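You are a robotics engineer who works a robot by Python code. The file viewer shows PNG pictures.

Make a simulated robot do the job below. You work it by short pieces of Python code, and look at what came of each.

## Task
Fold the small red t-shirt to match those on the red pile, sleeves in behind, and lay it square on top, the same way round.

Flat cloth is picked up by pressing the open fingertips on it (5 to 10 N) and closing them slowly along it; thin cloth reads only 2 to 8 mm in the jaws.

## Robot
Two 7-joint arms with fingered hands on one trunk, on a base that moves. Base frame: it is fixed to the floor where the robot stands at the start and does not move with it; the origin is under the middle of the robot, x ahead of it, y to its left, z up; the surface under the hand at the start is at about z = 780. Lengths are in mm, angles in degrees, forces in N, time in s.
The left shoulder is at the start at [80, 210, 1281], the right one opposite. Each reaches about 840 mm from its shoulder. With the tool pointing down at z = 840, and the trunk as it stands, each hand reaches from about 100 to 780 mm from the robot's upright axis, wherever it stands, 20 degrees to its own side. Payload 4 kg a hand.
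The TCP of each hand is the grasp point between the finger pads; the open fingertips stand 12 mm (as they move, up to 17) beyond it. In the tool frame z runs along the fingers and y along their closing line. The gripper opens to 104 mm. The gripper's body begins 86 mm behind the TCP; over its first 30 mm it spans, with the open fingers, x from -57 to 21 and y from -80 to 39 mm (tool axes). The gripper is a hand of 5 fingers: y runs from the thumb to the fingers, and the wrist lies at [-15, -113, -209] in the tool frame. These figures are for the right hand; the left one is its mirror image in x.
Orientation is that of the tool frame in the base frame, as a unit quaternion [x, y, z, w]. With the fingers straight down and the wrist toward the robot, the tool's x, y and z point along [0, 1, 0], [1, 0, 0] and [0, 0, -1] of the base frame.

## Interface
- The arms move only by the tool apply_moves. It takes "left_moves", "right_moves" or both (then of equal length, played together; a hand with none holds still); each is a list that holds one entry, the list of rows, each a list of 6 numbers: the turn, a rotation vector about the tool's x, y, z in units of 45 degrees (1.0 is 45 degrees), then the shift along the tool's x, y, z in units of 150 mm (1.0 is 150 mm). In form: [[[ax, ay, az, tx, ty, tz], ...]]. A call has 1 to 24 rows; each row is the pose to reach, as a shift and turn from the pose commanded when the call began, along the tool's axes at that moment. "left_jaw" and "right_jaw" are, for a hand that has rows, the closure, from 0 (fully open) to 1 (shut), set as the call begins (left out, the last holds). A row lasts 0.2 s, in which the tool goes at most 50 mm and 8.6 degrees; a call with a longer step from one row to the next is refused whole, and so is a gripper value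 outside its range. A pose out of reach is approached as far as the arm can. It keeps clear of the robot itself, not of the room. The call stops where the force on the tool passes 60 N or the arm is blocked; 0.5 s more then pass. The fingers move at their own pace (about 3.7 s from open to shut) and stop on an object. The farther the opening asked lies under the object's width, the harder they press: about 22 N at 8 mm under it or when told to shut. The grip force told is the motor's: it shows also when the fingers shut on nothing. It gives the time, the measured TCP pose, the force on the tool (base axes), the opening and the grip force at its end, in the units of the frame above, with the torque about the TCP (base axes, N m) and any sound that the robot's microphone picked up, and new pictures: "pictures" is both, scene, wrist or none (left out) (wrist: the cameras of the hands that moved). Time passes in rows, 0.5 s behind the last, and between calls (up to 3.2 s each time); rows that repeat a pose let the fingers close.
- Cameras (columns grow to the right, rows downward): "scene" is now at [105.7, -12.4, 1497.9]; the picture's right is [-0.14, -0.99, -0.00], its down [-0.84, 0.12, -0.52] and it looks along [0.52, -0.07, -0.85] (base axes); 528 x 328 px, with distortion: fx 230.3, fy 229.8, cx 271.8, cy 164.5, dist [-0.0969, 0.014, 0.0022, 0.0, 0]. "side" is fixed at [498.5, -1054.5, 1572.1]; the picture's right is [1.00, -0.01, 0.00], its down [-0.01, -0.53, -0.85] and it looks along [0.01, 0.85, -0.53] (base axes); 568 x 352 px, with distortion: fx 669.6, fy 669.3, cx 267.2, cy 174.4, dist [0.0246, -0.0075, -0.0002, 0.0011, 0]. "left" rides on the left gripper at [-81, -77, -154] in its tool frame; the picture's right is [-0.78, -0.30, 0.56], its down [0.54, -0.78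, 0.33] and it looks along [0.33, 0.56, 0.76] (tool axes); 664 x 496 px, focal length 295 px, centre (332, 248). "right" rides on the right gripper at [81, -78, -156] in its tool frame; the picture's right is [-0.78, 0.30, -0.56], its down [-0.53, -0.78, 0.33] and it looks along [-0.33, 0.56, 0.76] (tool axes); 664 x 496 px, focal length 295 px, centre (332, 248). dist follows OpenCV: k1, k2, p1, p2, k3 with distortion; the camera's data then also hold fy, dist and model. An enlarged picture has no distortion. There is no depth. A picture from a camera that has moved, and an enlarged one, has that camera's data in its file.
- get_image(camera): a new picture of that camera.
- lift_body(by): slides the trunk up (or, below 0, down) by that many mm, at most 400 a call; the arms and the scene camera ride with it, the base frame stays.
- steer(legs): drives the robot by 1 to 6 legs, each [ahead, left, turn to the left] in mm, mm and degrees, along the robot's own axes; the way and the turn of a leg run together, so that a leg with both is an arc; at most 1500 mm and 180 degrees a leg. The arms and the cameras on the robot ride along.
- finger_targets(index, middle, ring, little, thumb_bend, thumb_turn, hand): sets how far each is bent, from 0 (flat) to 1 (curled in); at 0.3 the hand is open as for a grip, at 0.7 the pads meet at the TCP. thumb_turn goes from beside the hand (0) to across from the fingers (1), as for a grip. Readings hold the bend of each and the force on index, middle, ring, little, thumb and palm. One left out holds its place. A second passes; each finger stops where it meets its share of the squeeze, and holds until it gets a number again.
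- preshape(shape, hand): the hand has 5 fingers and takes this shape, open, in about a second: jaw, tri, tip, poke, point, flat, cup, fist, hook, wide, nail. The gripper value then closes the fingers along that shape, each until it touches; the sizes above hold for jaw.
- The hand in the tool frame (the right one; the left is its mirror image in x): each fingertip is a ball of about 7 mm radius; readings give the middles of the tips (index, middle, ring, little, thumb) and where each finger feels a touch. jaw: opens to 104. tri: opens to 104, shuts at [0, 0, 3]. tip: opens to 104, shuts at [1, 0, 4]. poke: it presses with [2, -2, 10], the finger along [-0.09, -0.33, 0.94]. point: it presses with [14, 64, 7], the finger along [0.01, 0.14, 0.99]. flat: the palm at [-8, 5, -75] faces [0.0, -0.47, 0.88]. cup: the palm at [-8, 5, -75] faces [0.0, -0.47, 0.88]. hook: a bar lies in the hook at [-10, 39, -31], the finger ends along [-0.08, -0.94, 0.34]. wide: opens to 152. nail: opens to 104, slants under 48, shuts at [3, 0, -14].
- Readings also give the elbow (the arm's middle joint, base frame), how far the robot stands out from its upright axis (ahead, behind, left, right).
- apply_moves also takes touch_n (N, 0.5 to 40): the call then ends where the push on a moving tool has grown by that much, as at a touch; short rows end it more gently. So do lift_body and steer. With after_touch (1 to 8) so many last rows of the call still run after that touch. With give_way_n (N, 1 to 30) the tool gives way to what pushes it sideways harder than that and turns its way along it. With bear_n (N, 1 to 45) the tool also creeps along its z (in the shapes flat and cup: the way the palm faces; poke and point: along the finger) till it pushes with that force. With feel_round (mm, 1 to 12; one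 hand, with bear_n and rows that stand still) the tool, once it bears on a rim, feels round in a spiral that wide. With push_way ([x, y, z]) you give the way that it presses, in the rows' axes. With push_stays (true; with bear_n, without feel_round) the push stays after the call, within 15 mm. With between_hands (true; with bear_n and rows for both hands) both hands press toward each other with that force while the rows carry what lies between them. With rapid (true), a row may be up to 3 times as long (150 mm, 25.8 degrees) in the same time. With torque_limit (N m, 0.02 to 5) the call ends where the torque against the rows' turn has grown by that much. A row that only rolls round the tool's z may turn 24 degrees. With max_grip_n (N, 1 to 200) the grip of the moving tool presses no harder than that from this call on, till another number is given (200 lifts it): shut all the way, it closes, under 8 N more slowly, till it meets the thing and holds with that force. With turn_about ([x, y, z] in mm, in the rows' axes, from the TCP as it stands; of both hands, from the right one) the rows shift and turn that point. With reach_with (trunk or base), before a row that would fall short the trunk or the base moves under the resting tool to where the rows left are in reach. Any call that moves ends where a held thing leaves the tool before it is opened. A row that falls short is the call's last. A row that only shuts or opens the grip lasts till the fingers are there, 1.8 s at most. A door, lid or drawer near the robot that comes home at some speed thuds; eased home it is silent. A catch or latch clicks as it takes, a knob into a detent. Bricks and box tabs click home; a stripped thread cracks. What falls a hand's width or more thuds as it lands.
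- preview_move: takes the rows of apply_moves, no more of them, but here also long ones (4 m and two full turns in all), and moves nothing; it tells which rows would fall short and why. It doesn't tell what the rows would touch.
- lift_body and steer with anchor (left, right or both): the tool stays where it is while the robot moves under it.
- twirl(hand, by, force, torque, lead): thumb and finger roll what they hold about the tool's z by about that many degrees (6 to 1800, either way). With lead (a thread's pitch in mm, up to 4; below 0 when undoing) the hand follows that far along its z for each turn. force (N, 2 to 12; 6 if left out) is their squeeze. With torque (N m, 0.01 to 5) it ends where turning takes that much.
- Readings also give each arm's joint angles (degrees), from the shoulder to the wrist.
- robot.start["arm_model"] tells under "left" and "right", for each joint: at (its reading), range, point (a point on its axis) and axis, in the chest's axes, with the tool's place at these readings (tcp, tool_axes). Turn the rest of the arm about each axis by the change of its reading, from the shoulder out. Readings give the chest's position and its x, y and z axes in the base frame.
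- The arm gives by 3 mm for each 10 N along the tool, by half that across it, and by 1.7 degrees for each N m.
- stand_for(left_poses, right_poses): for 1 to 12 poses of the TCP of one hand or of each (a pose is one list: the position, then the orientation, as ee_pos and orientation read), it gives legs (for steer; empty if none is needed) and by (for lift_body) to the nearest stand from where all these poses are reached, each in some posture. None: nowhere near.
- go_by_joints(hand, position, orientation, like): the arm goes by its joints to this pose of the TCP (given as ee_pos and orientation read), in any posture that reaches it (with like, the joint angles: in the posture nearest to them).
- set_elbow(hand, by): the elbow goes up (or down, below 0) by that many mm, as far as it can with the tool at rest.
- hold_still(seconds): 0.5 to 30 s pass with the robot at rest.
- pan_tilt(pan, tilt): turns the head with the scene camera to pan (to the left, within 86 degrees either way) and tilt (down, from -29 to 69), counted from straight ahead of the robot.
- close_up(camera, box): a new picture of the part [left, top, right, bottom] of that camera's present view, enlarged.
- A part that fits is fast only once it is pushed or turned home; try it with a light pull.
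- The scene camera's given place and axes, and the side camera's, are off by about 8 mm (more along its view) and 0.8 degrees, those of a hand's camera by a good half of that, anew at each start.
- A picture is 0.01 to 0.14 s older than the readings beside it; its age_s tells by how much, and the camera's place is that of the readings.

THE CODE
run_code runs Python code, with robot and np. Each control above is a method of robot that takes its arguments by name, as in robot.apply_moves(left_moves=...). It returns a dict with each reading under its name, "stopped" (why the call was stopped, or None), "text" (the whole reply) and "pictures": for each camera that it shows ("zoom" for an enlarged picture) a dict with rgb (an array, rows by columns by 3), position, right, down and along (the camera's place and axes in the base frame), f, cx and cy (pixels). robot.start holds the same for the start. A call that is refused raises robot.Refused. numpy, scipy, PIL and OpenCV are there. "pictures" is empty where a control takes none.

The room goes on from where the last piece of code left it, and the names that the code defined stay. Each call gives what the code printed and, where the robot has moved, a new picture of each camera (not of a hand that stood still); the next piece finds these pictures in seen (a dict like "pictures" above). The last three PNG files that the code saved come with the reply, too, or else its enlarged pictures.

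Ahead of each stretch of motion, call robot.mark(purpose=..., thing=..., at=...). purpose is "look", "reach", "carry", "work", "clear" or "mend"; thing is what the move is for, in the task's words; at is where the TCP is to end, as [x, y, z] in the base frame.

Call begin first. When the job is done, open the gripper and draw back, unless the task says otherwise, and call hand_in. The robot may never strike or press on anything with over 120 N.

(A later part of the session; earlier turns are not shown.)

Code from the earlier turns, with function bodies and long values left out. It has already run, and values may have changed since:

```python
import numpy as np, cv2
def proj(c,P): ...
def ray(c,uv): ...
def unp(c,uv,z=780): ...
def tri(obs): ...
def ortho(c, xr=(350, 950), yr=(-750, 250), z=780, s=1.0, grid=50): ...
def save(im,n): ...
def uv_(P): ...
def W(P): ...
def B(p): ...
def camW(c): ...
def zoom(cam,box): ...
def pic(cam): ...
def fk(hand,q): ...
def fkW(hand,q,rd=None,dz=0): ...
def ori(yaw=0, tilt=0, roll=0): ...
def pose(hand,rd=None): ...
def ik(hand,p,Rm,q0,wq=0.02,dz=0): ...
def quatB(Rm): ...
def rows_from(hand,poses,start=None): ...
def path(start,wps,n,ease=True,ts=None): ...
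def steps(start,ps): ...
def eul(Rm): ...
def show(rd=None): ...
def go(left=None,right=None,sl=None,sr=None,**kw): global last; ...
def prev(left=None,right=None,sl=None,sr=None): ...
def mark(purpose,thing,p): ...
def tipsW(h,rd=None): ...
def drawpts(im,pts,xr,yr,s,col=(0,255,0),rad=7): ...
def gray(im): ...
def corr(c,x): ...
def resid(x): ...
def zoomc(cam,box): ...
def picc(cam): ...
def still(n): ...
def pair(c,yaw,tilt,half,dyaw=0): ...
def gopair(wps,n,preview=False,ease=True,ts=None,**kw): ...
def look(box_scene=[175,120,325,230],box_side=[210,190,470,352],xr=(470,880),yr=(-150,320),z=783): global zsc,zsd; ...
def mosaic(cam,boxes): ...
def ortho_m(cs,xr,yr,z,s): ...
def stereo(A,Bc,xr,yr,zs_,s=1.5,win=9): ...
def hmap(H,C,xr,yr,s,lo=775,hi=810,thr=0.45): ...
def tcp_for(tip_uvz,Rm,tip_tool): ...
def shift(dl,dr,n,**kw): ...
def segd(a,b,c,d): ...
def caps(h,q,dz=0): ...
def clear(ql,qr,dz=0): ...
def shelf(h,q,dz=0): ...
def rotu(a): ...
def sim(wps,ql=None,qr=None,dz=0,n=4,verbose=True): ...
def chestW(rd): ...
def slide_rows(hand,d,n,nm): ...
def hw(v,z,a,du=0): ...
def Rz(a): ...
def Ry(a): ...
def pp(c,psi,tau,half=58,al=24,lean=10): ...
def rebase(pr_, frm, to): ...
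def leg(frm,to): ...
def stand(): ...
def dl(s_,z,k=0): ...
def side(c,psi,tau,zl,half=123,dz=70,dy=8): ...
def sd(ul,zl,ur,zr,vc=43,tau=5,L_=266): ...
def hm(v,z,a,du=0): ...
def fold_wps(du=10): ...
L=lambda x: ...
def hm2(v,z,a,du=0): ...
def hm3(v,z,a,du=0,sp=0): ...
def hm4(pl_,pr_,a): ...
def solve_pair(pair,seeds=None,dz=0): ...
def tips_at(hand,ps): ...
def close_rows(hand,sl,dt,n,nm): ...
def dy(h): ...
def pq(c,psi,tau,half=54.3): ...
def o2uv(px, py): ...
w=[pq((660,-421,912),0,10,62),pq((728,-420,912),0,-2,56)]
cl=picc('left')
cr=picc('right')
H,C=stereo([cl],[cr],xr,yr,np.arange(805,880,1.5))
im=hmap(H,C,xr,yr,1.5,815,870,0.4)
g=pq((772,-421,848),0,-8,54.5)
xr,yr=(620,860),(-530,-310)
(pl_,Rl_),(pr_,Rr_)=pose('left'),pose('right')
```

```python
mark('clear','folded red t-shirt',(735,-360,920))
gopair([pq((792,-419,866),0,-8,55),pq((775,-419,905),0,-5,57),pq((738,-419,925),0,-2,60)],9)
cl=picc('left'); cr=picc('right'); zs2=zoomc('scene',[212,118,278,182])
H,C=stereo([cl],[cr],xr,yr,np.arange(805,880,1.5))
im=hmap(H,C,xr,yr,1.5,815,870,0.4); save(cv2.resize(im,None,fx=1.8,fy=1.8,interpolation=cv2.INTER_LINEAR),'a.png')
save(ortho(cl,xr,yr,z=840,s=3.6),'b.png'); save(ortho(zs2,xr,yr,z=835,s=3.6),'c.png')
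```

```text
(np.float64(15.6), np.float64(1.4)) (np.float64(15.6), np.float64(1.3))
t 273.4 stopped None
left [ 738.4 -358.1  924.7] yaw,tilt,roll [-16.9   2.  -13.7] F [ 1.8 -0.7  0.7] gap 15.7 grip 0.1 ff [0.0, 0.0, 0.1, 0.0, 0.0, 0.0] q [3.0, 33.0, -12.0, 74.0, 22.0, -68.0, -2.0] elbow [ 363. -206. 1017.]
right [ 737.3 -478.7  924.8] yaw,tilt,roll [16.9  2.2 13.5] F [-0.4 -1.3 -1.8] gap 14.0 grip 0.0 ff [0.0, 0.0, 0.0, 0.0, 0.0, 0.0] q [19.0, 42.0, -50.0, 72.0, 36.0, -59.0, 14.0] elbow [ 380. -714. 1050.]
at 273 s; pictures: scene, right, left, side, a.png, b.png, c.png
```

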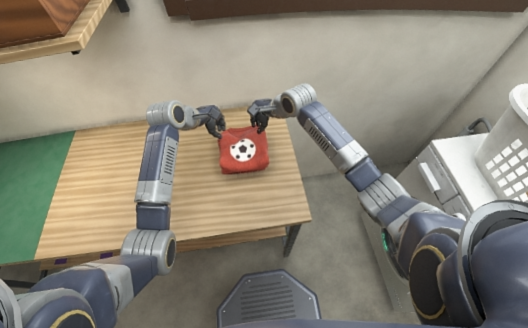

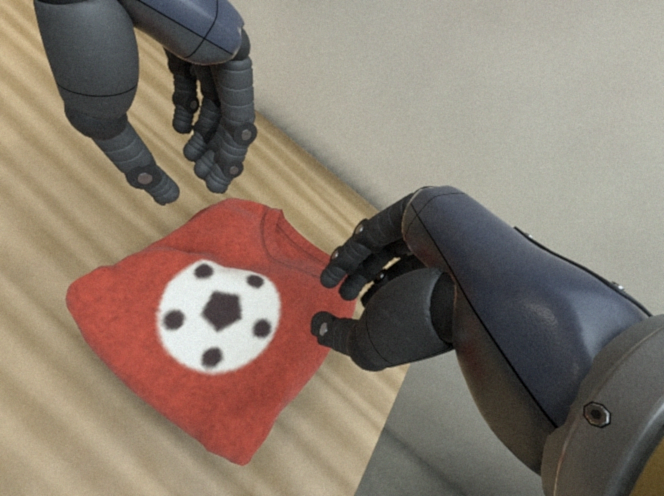

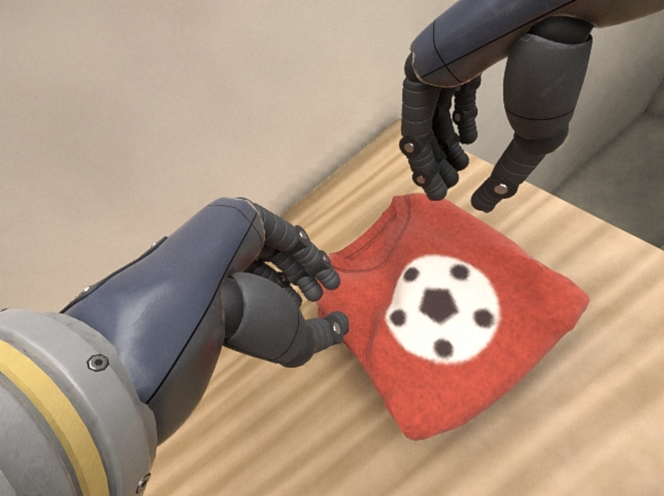

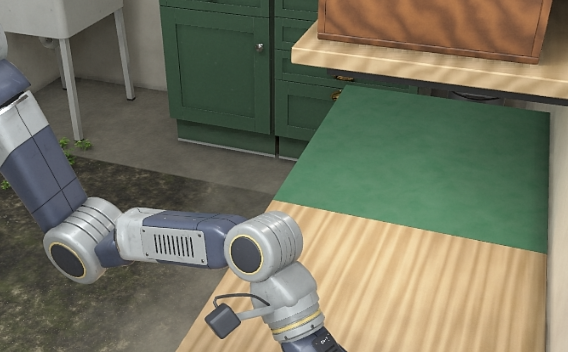

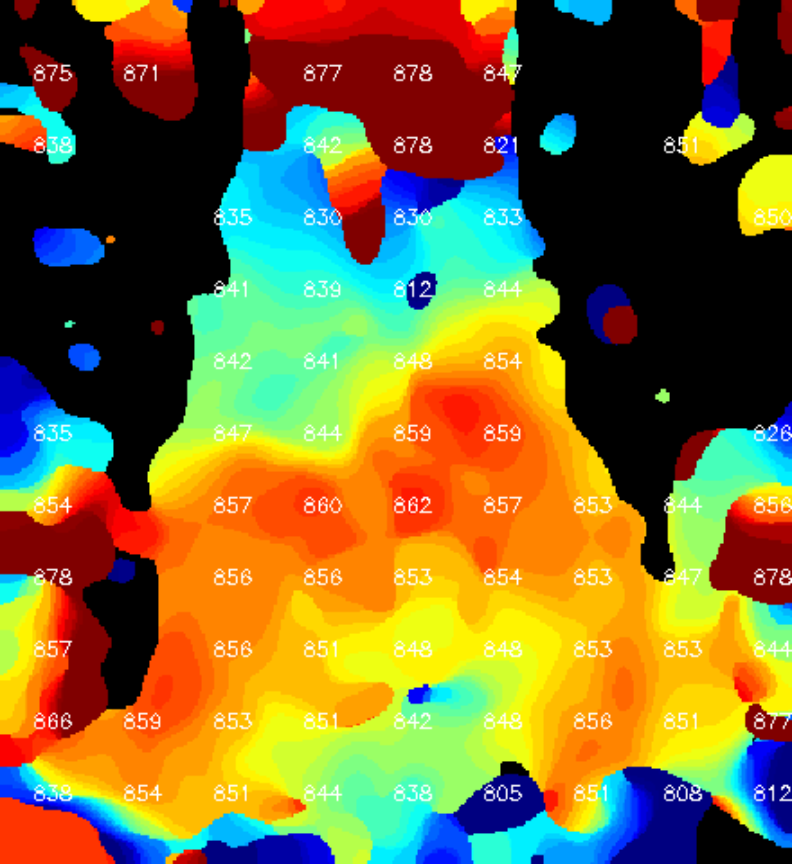

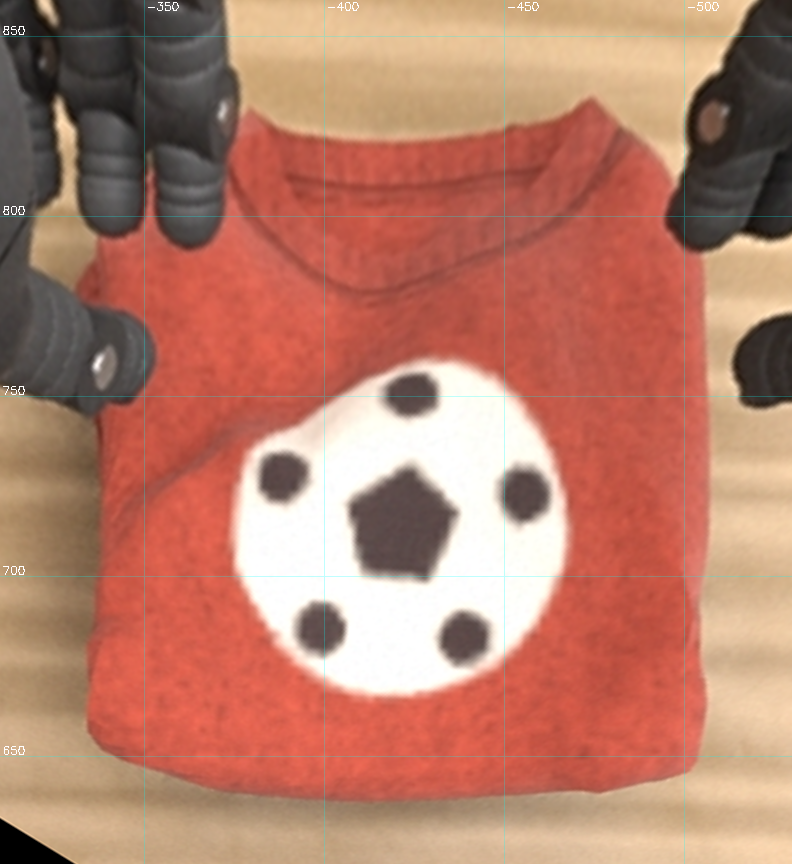

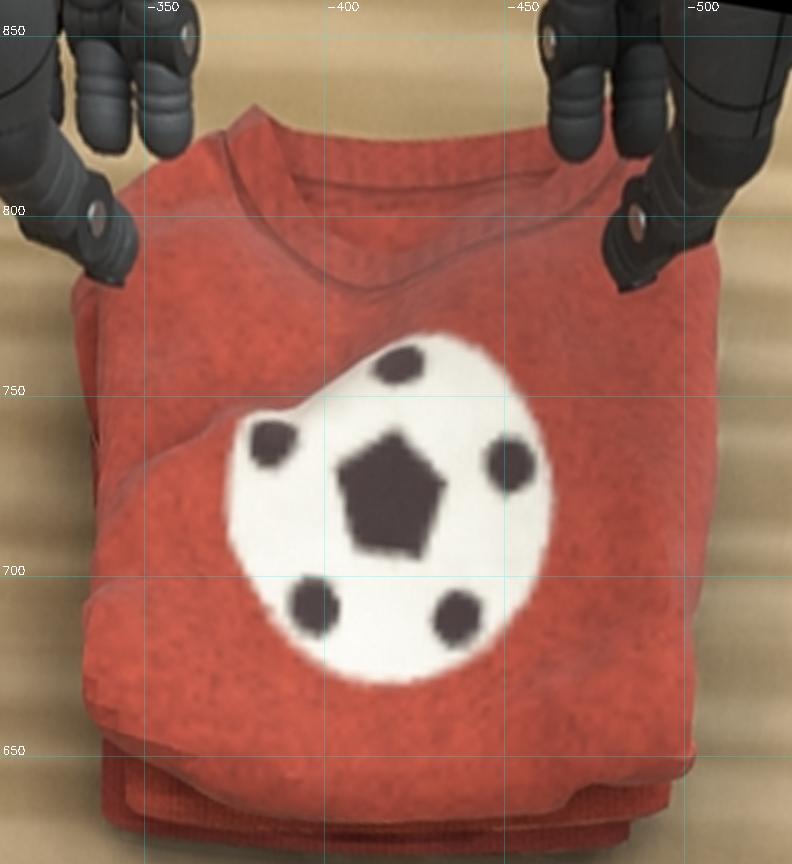

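```python
def pat(z,u=680,half=86,yw=45,t=28): return (((u,-419+half,z),ori(-yw,t)),((u,-419-half,z),ori(yw,t)))
sim([pat(895),pat(810),pat(770)],n=3)
mark('work','folded red t-shirt, patting it flat',pat(775)[0][0])
gopair([pat(895)],9)
last=robot.preshape(shape='flat',hand='left'); last=robot.preshape(shape='flat',hand='right'); show()
print(np.round(tipsW('left')));print(np.round(tipsW('right')))
print(last['left_fingertips'])
```

```text
L [ 15  11  -9  84  57 -56 -65] 0 R [ 44  19 -55  81  65 -45 -57] 0 clear (91, 'cam', 'cam') shelf 239 439
L [ 14  11  -9  68  68 -48 -83] 0 R [ 39  18 -53  65  81 -38 -79] 0 clear (121, 'fing', 'fing') shelf 321 501
L [ 13  12  -8  58  76 -45 -93] 0 R [ 34  19 -50  55  92 -35 -92] 0 clear (121, 'fing', 'fing') shelf 360 532
(np.float64(9.7), np.float64(5.3)) (np.float64(9.7), np.float64(5.3))
t 275.7 stopped None
left [ 679.9 -333.   895.3] yaw,tilt,roll [-45.1  28.1   0.3] F [ 2.5 -0.3  3.7] gap 15.7 grip 0.0 ff [0.0, 0.0, 0.0, 0.0, 0.0, 0.0] q [16.0, 11.0, -11.0, 84.0, 57.0, -56.0, -65.0] elbow [ 251. -201.  982.]
right [ 680.3 -505.3  894.6] yaw,tilt,roll [44.9 27.9 -0.1] F [-2.2 -0.  -1.3] gap 14.0 grip 0.0 ff [0.0, 0.0, 0.0, 0.0, 0.0, 0.0] q [47.0, 21.0, -60.0, 82.0, 66.0, -43.0, -56.0] elbow [ 256. -717.  996.]
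t 277.5 stopped None
left [ 679.9 -333.   895.2] yaw,tilt,roll [-45.   28.    0.2] F [ 2.5 -0.3  3.7] gap 95.9 grip 0.1 ff [0.1, 0.1, 0.0, 0.1, 0.0, 0.0] q [16.0, 11.0, -11.0, 84.0, 57.0, -56.0, -65.0] elbow [ 251. -200.  982.]
right [ 680.1 -505.4  894.9] yaw,tilt,roll [44.9 27.9 -0.1] F [-1.2 -0.2 -0.6] gap 95.9 grip 0.0 ff [0.0, 0.0, 0.1, 0.0, 0.0, 0.0] q [47.0, 21.0, -60.0, 82.0, 66.0, -43.0, -56.0] elbow [ 255. -716.  996.]
[[ 723. -393.  962.]
 [ 747. -385.  956.]
 [ 755. -362.  958.]
 [ 754. -329.  963.]
 [ 671. -382.  963.]]
[[ 723. -447.  955.]
 [ 747. -454.  956.]
 [ 753. -478.  952.]
 [ 754. -511.  957.]
 [ 666. -453.  961.]]
[[-11.8, 95.3, -24.9], [10.8, 103.1, -14.5], [33.0, 95.1, -20.9], [55.5, 75.2, -36.2], [-41.0, 57.4, -46.8]]
at 277 s; pictures: scene, right, left, side
```

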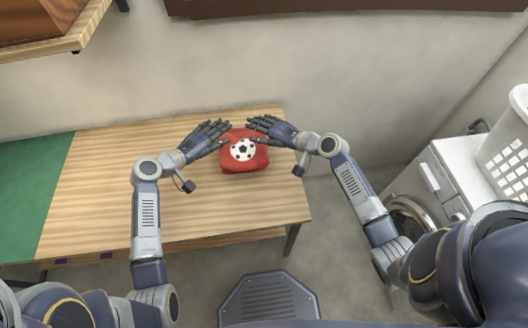

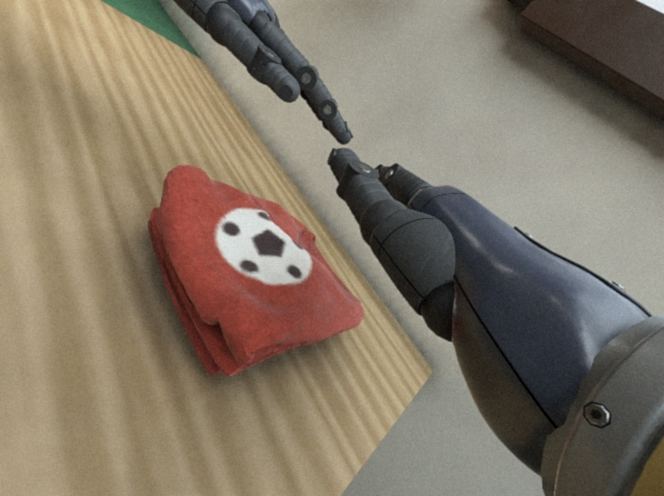

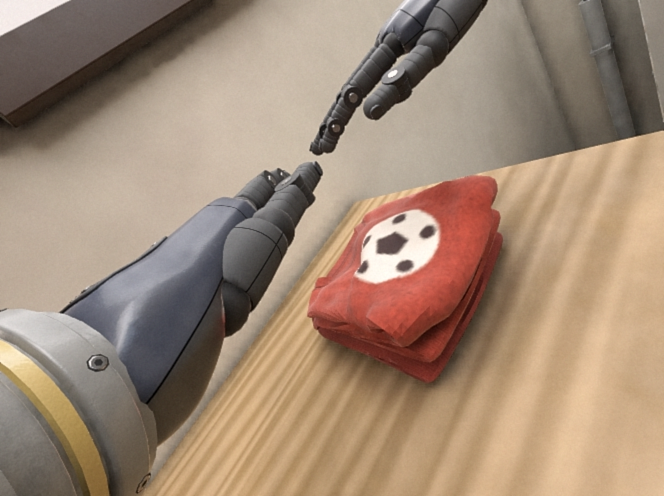

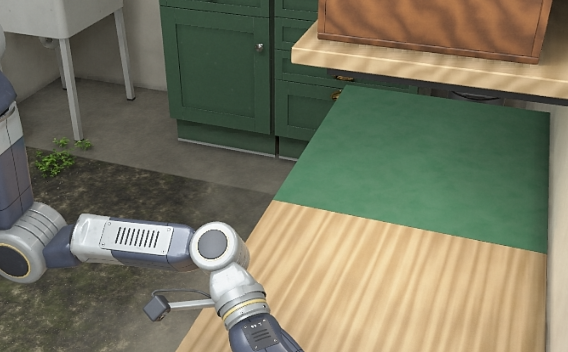

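```python
save(zoomc('left',[285,165,525,395])['rgb'],'a.png'); save(zoomc('right',[130,155,380,385])['rgb'],'b.png'); save(zoomc('scene',[212,118,278,182])['rgb'],'c.png')
g=pat(790,676,77,45,31)
print(np.round(tips_at('left',g[0]))); print(np.round(tips_at('right',g[1])))
print(np.round(g[0][0]+g[0][1]@[8,5,-75]), np.round(g[0][0]+g[0][1]@[-81,-77,-154]))
```

```text
[[ 716. -399.  860.]
 [ 741. -392.  856.]
 [ 749. -369.  857.]
 [ 748. -335.  860.]
 [ 665. -389.  860.]]
[[ 717. -440.  854.]
 [ 741. -447.  856.]
 [ 747. -471.  850.]
 [ 748. -504.  854.]
 [ 659. -447.  857.]]
[ 657. -312.  857.] [ 516. -297.  882.]
at 277 s; pictures: a.png, b.png, c.png
```

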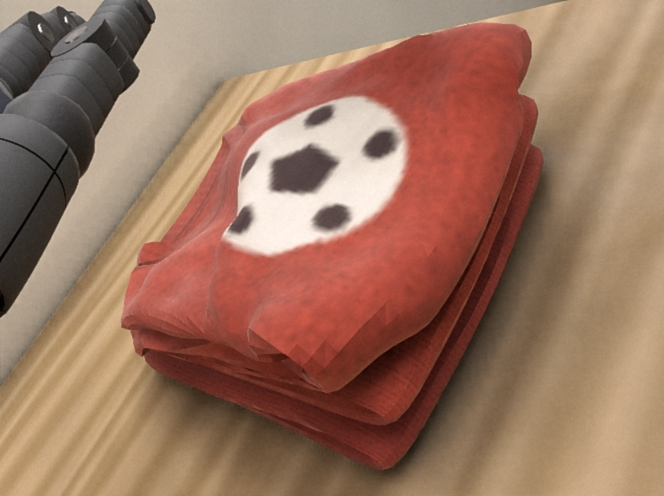

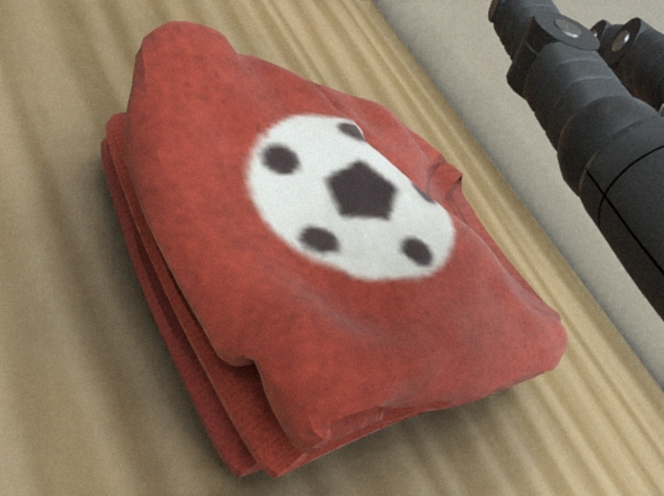

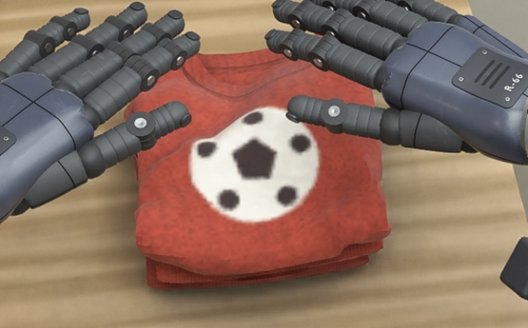

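```python
mark('work','folded red t-shirt, patting it flat',pat(780,676,77,45,31)[0][0])
gopair([pat(830,676,77,45,31),pat(790,676,77,45,31)],9)
last=robot.apply_moves(left_moves=still(7),right_moves=still(7),bear_n=7); show()
print(np.round(tipsW('left')));print(np.round(tipsW('right')))
save(zoomc('scene',[205,112,285,186])['rgb'],'a.png')
```

```text
(np.float64(14.6), np.float64(0.8)) (np.float64(14.6), np.float64(0.8))
t 279.8 stopped None
left [ 675.7 -342.4  789.8] yaw,tilt,roll [-45.1  30.9  -0. ] F [ 1.8 -0.3  4.4] gap 95.9 grip 0.0 ff [0.1, 0.1, 0.0, 0.1, 0.1, 0.1] q [14.0, 10.0, -10.0, 63.0, 78.0, -46.0, -93.0] elbow [ 248. -203.  981.]
right [ 675.7 -495.6  789.9] yaw,tilt,roll [45.2 31.1 -0.1] F [-1.6 -0.1  2.9] gap 0.0 grip 0.0 ff [0.0, 0.0, 0.1, 0.0, 0.0, 0.0] q [39.0, 17.0, -54.0, 60.0, 93.0, -35.0, -92.0] elbow [ 252. -695.  990.]
t 281.7 stopped None
left [ 676.1 -342.3  785.1] yaw,tilt,roll [-45.2  30.9  -0.1] F [2.1 0.1 4. ] gap 95.9 grip 0.1 ff [0.1, 0.0, 0.0, 0.1, 0.0, 0.1] q [14.0, 10.0, -10.0, 62.0, 78.0, -46.0, -94.0] elbow [ 249. -202.  981.]
right [ 676.2 -495.   779.4] yaw,tilt,roll [45.  31.2 -0.1] F [-0.3  0.1  1.6] gap 0.0 grip 0.1 ff [0.0, 0.0, 0.1, 0.1, 0.0, 0.1] q [37.0, 18.0, -53.0, 58.0, 97.0, -35.0, -96.0] elbow [ 256. -694.  990.]
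[[ 716. -399.  855.]
 [ 741. -392.  850.]
 [ 749. -371.  852.]
 [ 748. -336.  855.]
 [ 664. -389.  854.]]
[[ 717. -438.  850.]
 [ 741. -446.  852.]
 [ 750. -468.  850.]
 [ 747. -502.  849.]
 [ 664. -449.  849.]]
at 282 s; pictures: scene, right, left, side, a.png
```

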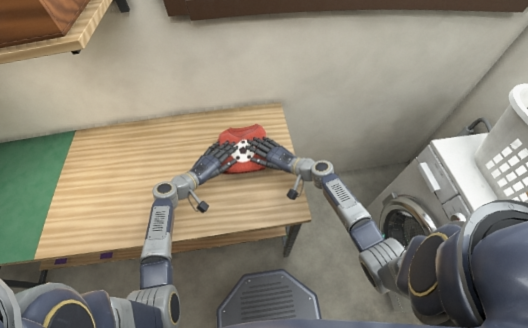

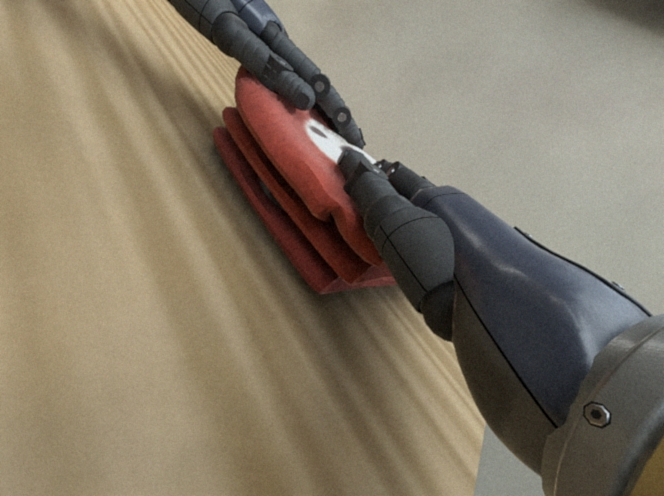

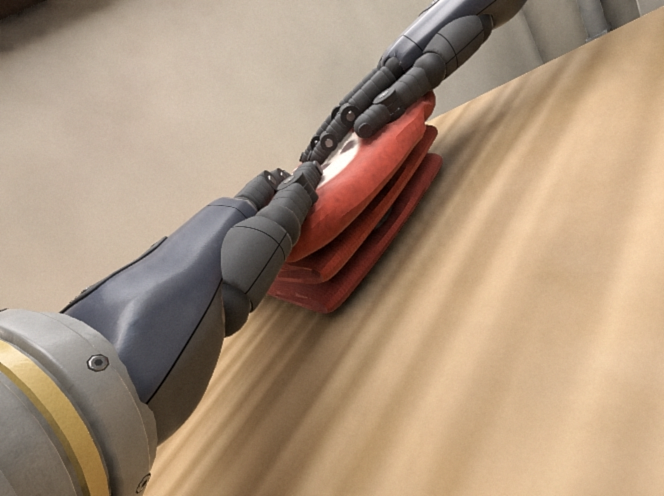

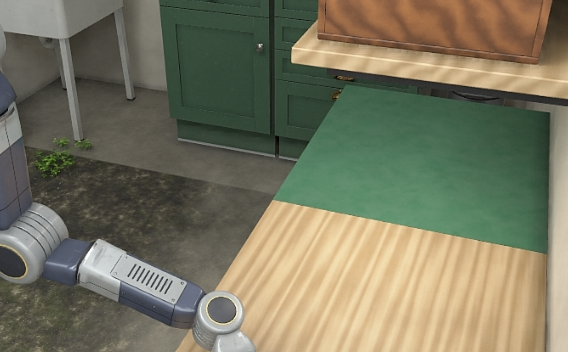

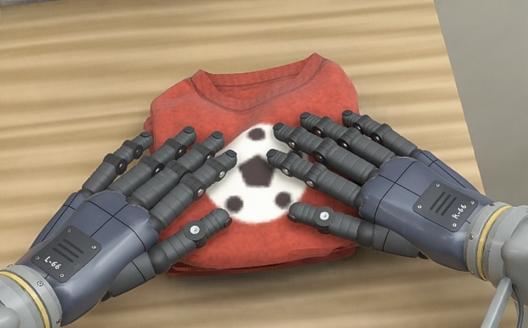

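```python
(pl_,Rl_),(pr_,Rr_)=pose('left'),pose('right')
gopair([((pl_+[0,0,-14],Rl_),(pr_+[0,0,-9],Rr_))],6,touch_n=9)
print(np.round(tipsW('left')));print(np.round(tipsW('right')))
save(zoomc('scene',[205,112,285,186])['rgb'],'a.png')
```

```text
(np.float64(2.9), np.float64(0.0)) (np.float64(1.8), np.float64(0.0))
t 283.5 stopped None
left [ 675.7 -342.2  772.3] yaw,tilt,roll [-45.1  31.   -0.2] F [1.8 0.1 6. ] gap 95.9 grip 0.1 ff [0.1, 0.1, 0.0, 0.0, 0.0, 0.0] q [13.0, 11.0, -9.0, 58.0, 81.0, -45.0, -98.0] elbow [ 253. -203.  982.]
right [ 676.5 -495.3  771.4] yaw,tilt,roll [45.1 31.4 -0.1] F [-1.  -0.9  4.5] gap 0.0 grip 0.1 ff [0.0, 0.1, 0.0, 0.0, 0.0, 0.1] q [35.0, 18.0, -51.0, 55.0, 100.0, -35.0, -100.0] elbow [ 260. -693.  991.]
[[ 716. -399.  843.]
 [ 741. -391.  840.]
 [ 749. -369.  841.]
 [ 747. -335.  842.]
 [ 663. -389.  842.]]
[[ 717. -438.  842.]
 [ 741. -446.  844.]
 [ 750. -468.  843.]
 [ 747. -502.  841.]
 [ 665. -451.  841.]]
at 284 s; pictures: scene, right, left, side, a.png
```

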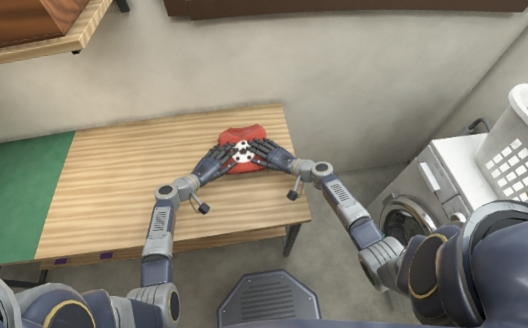

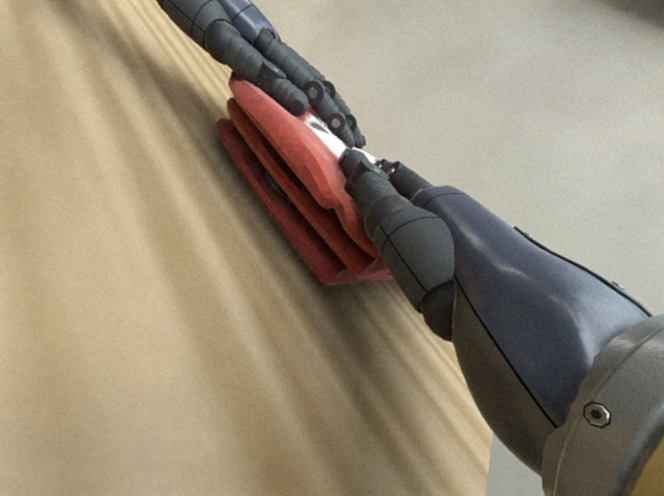

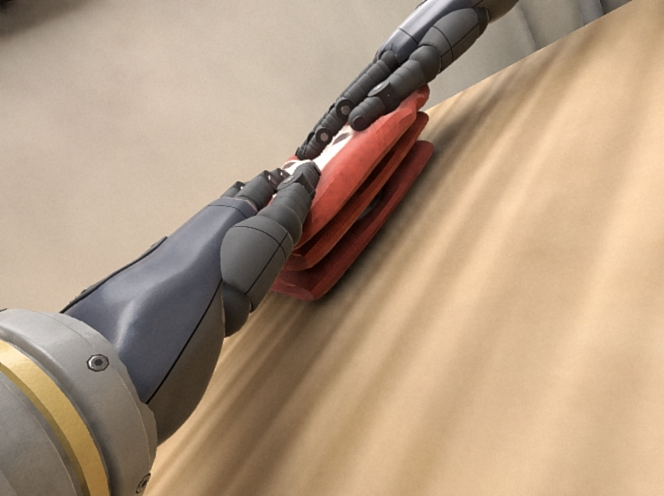

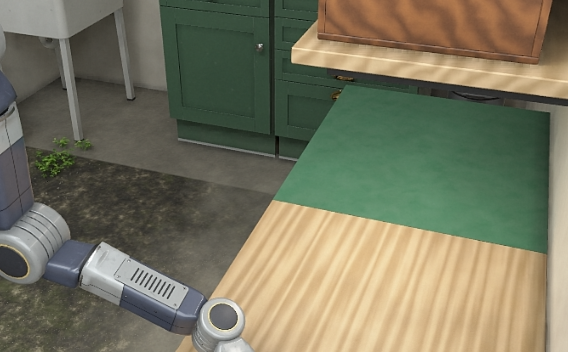

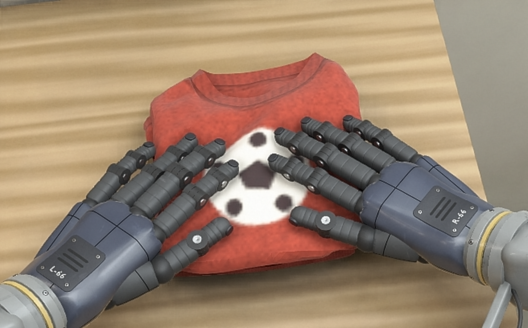

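```python
fin=pat(915,625,135,38,24)
mark('clear','folded red t-shirt on the red pile',fin[0][0])
w=[pat(810,676,77,45,31),pat(870,660,95,43,28),fin]
sim(w,n=3)
gopair(w,12)
zs2=zoomc('scene',[212,118,278,182]); cl=picc('left'); cr=picc('right')
save(ortho(zs2,xr,yr,z=835,s=3.6),'a.png')
def box_for(c,m=20):
    P=np.array([proj(c,np.array(p,float)) for p in [(635,-330,777),(635,-508,777),(845,-330,777),(845,-508,777),(635,-330,860),(635,-508,860),(845,-330,850),(845,-508,850)]])
    return [int(max(0,P[:,0].min()-m)),int(max(0,P[:,1].min()-m)),int(min(664,P[:,0].max()+m)),int(min(496,P[:,1].max()+m))]
zl=zoomc('left',box_for(cl)); zr=zoomc('right',box_for(cr)); save(zl['rgb'],'b.png'); save(zr['rgb'],'c.png')
```

```text
L [ 14  10 -10  67  74 -46 -88] 0 R [ 41  17 -55  65  88 -36 -86] 0 clear (103, 'fing', 'fing') shelf 333 498
L [ 16   6  -9  85  59 -53 -69] 0 R [ 49  13 -56  82  64 -45 -63] 0 clear (116, 'fing', 'fing') shelf 271 463
L [ 19   1  -6 101  49 -63 -57] 0 R [ 58   5 -52  99  50 -59 -53] 0 clear (167, 'fing', 'fing') shelf 235 459
(np.float64(18.6), np.float64(1.4)) (np.float64(18.6), np.float64(1.4))
t 287.1 stopped None
left [ 625.5 -284.2  913.8] yaw,tilt,roll [-37.8  24.1   0.1] F [ 1.4 -1.5  2.3] gap 95.9 grip 0.0 ff [0.0, 0.0, 0.0, 0.1, 0.1, 0.0] q [19.0, 0.0, -6.0, 101.0, 49.0, -62.0, -57.0] elbow [ 200. -216.  980.]
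right [ 625.5 -553.6  913.6] yaw,tilt,roll [38.1 23.7  0.3] F [-0.5  1.1 -0.8] gap 0.0 grip 0.1 ff [0.1, 0.0, 0.0, 0.0, 0.0, 0.1] q [60.0, 5.0, -55.0, 99.0, 49.0, -59.0, -52.0] elbow [ 196. -654.  981.]
at 287 s; pictures: scene, right, left, side, a.png, b.png, c.png
```

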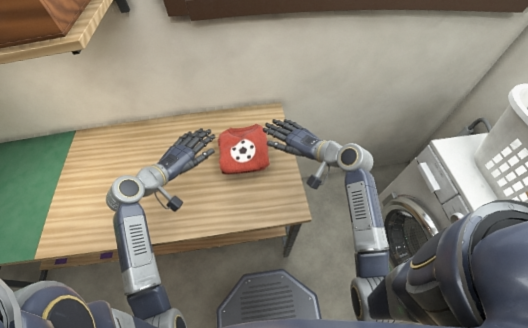

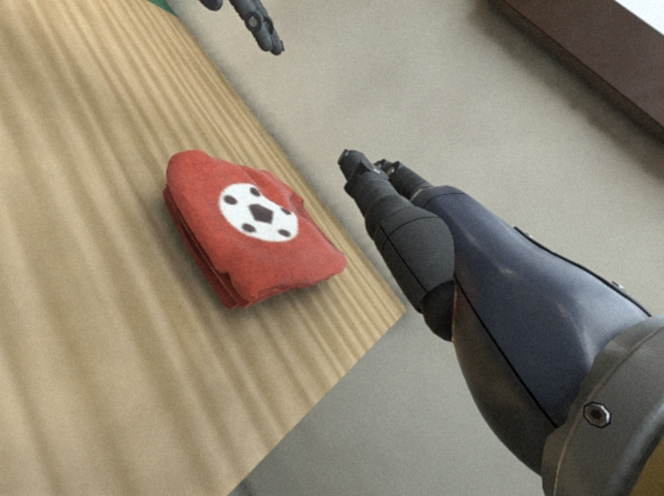

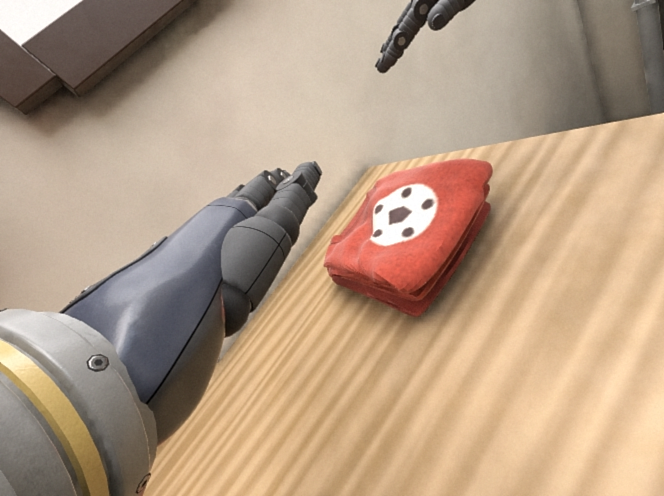

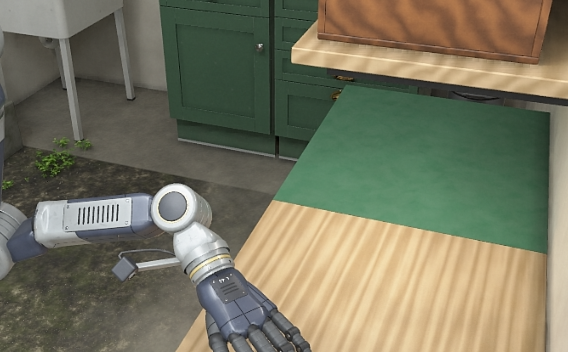

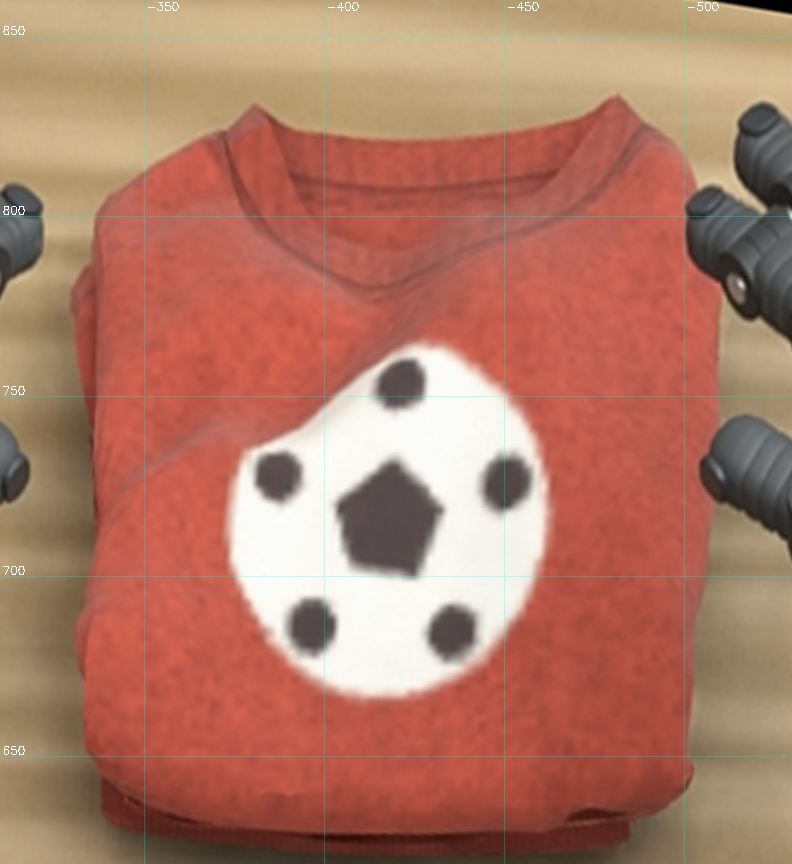

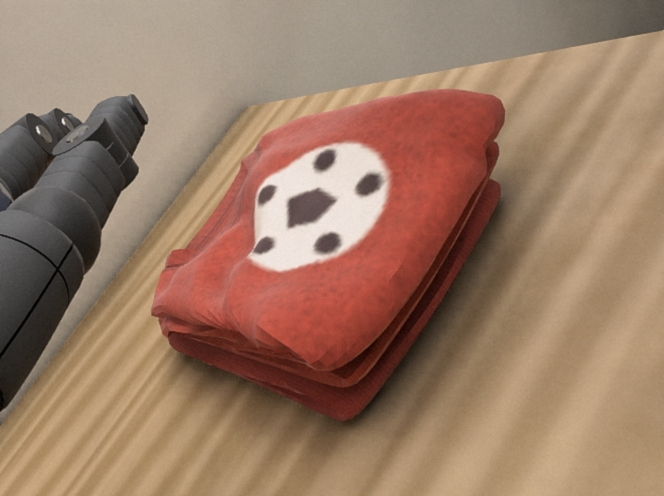

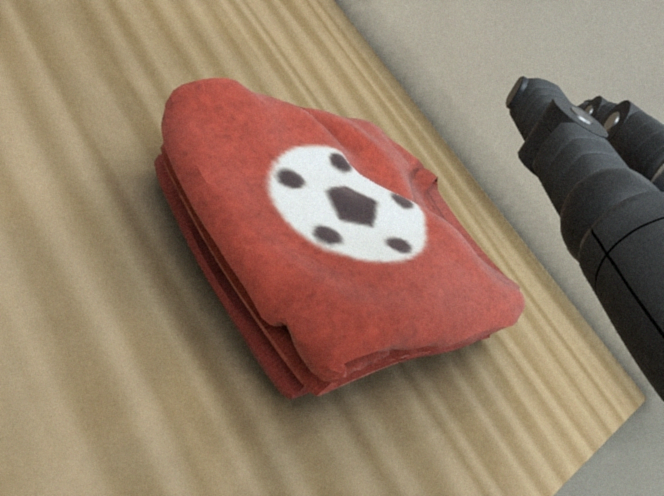

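```python
def o3(px,py): return proj(zs2,np.array([860-py/3.6,-310-px/3.6,835.]))
F=dict(centre=((389,520),(310,207),(352,205)),top=((402,383),(267,194),(403,200)),left=((278,476),(264,245),(339,162)),right=((506,482),(325,159),(398,245)),botL=((313,626),(328,244),(291,178)),botR=((452,632),(370,184),(328,235)))
for k,(s_,l_,r_) in F.items():
    P,e=tri([(zs2,o3(*s_)),(zl,l_),(zr,r_)]); print(k,np.round(P),np.abs(e).max())
print('collar tip L',np.round(tri([(zs2,o3(256,105)),(zl,(170,252))])[0]))
print('near edge',np.round(unp(zs2,o3(390,832),826)),'sides',np.round(unp(zs2,o3(90,500),835)),np.round(unp(zs2,o3(710,500),835)))
print(last['left_fingertips'],last['right_fingertips'],last['right_bend'],last['right_shape'])
```

```text
centre [ 709. -418.  844.] 2.1
top [ 742. -422.  850.] 0.9
left [ 719. -388.  846.] 2.3
right [ 717. -450.  848.] 2.1
botL [ 682. -397.  842.] 1.6
botR [ 679. -436.  843.] 1.3
collar tip L [ 832. -382.  833.]
near edge [ 634. -418.  826.] sides [ 721. -335.  835.] [ 721. -507.  835.]
[[-11.8, 95.3, -24.9], [11.1, 106.3, -20.5], [32.8, 97.8, -23.5], [55.5, 75.2, -36.2], [-40.2, 56.2, -47.6]] [[11.7, 95.7, -24.1], [-11.1, 104.1, -15.7], [-32.4, 98.2, -24.3], [-54.7, 74.5, -36.2], [39.5, 56.6, -47.4]] [0.0, 0.0, 0.0, 0.0, 0.7, 0.0] flat
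at 287 s; pictures: none, as the robot has not moved
```

```python
fin=pat(965,555,160,22,14)
mark('clear','folded red t-shirt on the red pile',fin[0][0])
sim([fin],n=3)
gopair([fin],7)
last=robot.preshape(shape='jaw',hand='left'); last=robot.preshape(shape='jaw',hand='right'); show()
save(zoomc('scene',[200,110,290,190])['rgb'],'a.png')
```

```text
L [ 19  -8  -8 125  24 -72 -29] 0 R [ 62  -9 -53 123  21 -74 -34] 0 clear (204, 'cam', 'cam') shelf 218 440
(np.float64(16.1), np.float64(3.3)) (np.float64(16.2), np.float64(3.3))
t 289.1 stopped None
left [ 555.5 -258.2  964.9] yaw,tilt,roll [-22.1  14.    0. ] F [ 0.9 -0.5  2. ] gap 95.9 grip 0.0 ff [0.1, 0.0, 0.0, 0.1, 0.0, 0.1] q [18.0, -8.0, -7.0, 125.0, 24.0, -73.0, -30.0] elbow [ 157. -228.  986.]
right [ 554.7 -578.5  965.1] yaw,tilt,roll [22.  14.1 -0.1] F [-0.8 -1.  -1.4] gap 0.0 grip 0.0 ff [0.0, 0.1, 0.1, 0.0, 0.0, 0.0] q [61.0, -10.0, -52.0, 124.0, 20.0, -74.0, -34.0] elbow [ 160. -582.  987.]
t 291.1 stopped None
left [ 555.  -258.9  965.4] yaw,tilt,roll [-22.2  14.   -0. ] F [ 0.6 -0.2  1.9] gap 95.6 grip 0.1 ff [0.0, 0.0, 0.1, 0.1, 0.1, 0.0] q [18.0, -8.0, -8.0, 125.0, 24.0, -73.0, -29.0] elbow [ 157. -228.  986.]
right [ 554.5 -578.6  965.2] yaw,tilt,roll [22.  14.1 -0.1] F [-0.9 -1.1 -1.2] gap 96.1 grip 0.0 ff [0.0, 0.0, 0.1, 0.0, 0.0, 0.0] q [61.0, -10.0, -52.0, 124.0, 20.0, -74.0, -34.0] elbow [ 160. -582.  987.]
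at 291 s; pictures: scene, right, left, side, a.png
```

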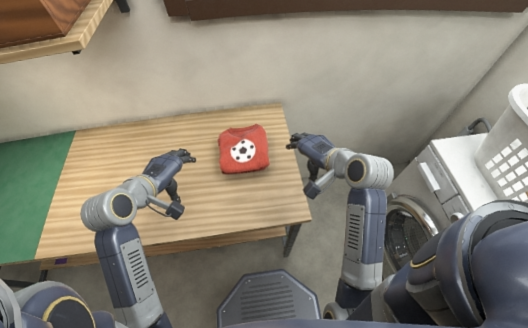

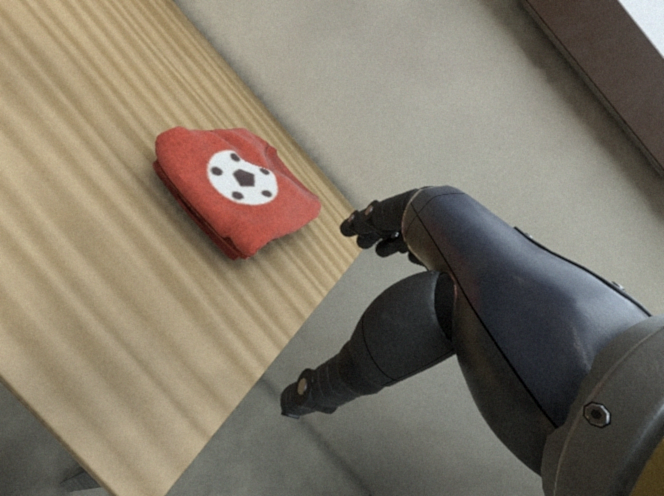

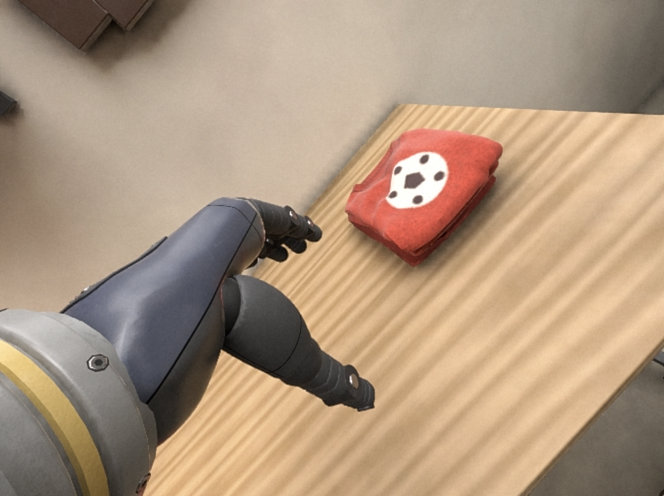

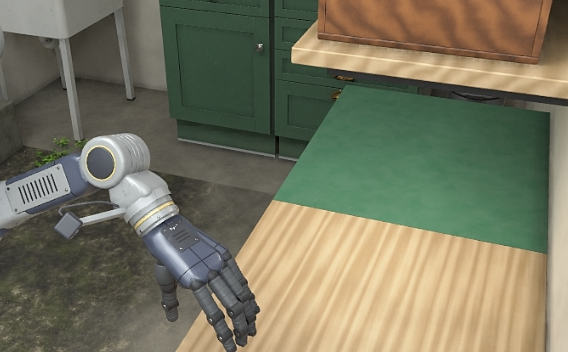

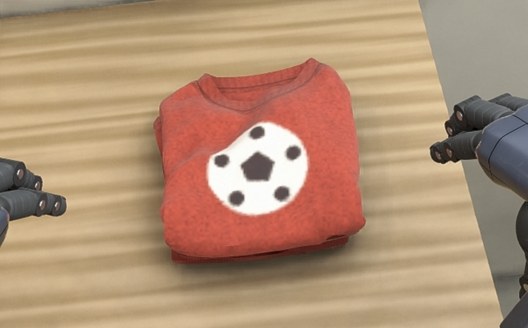

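Request:
hand_in()

```text
Handed in.
```

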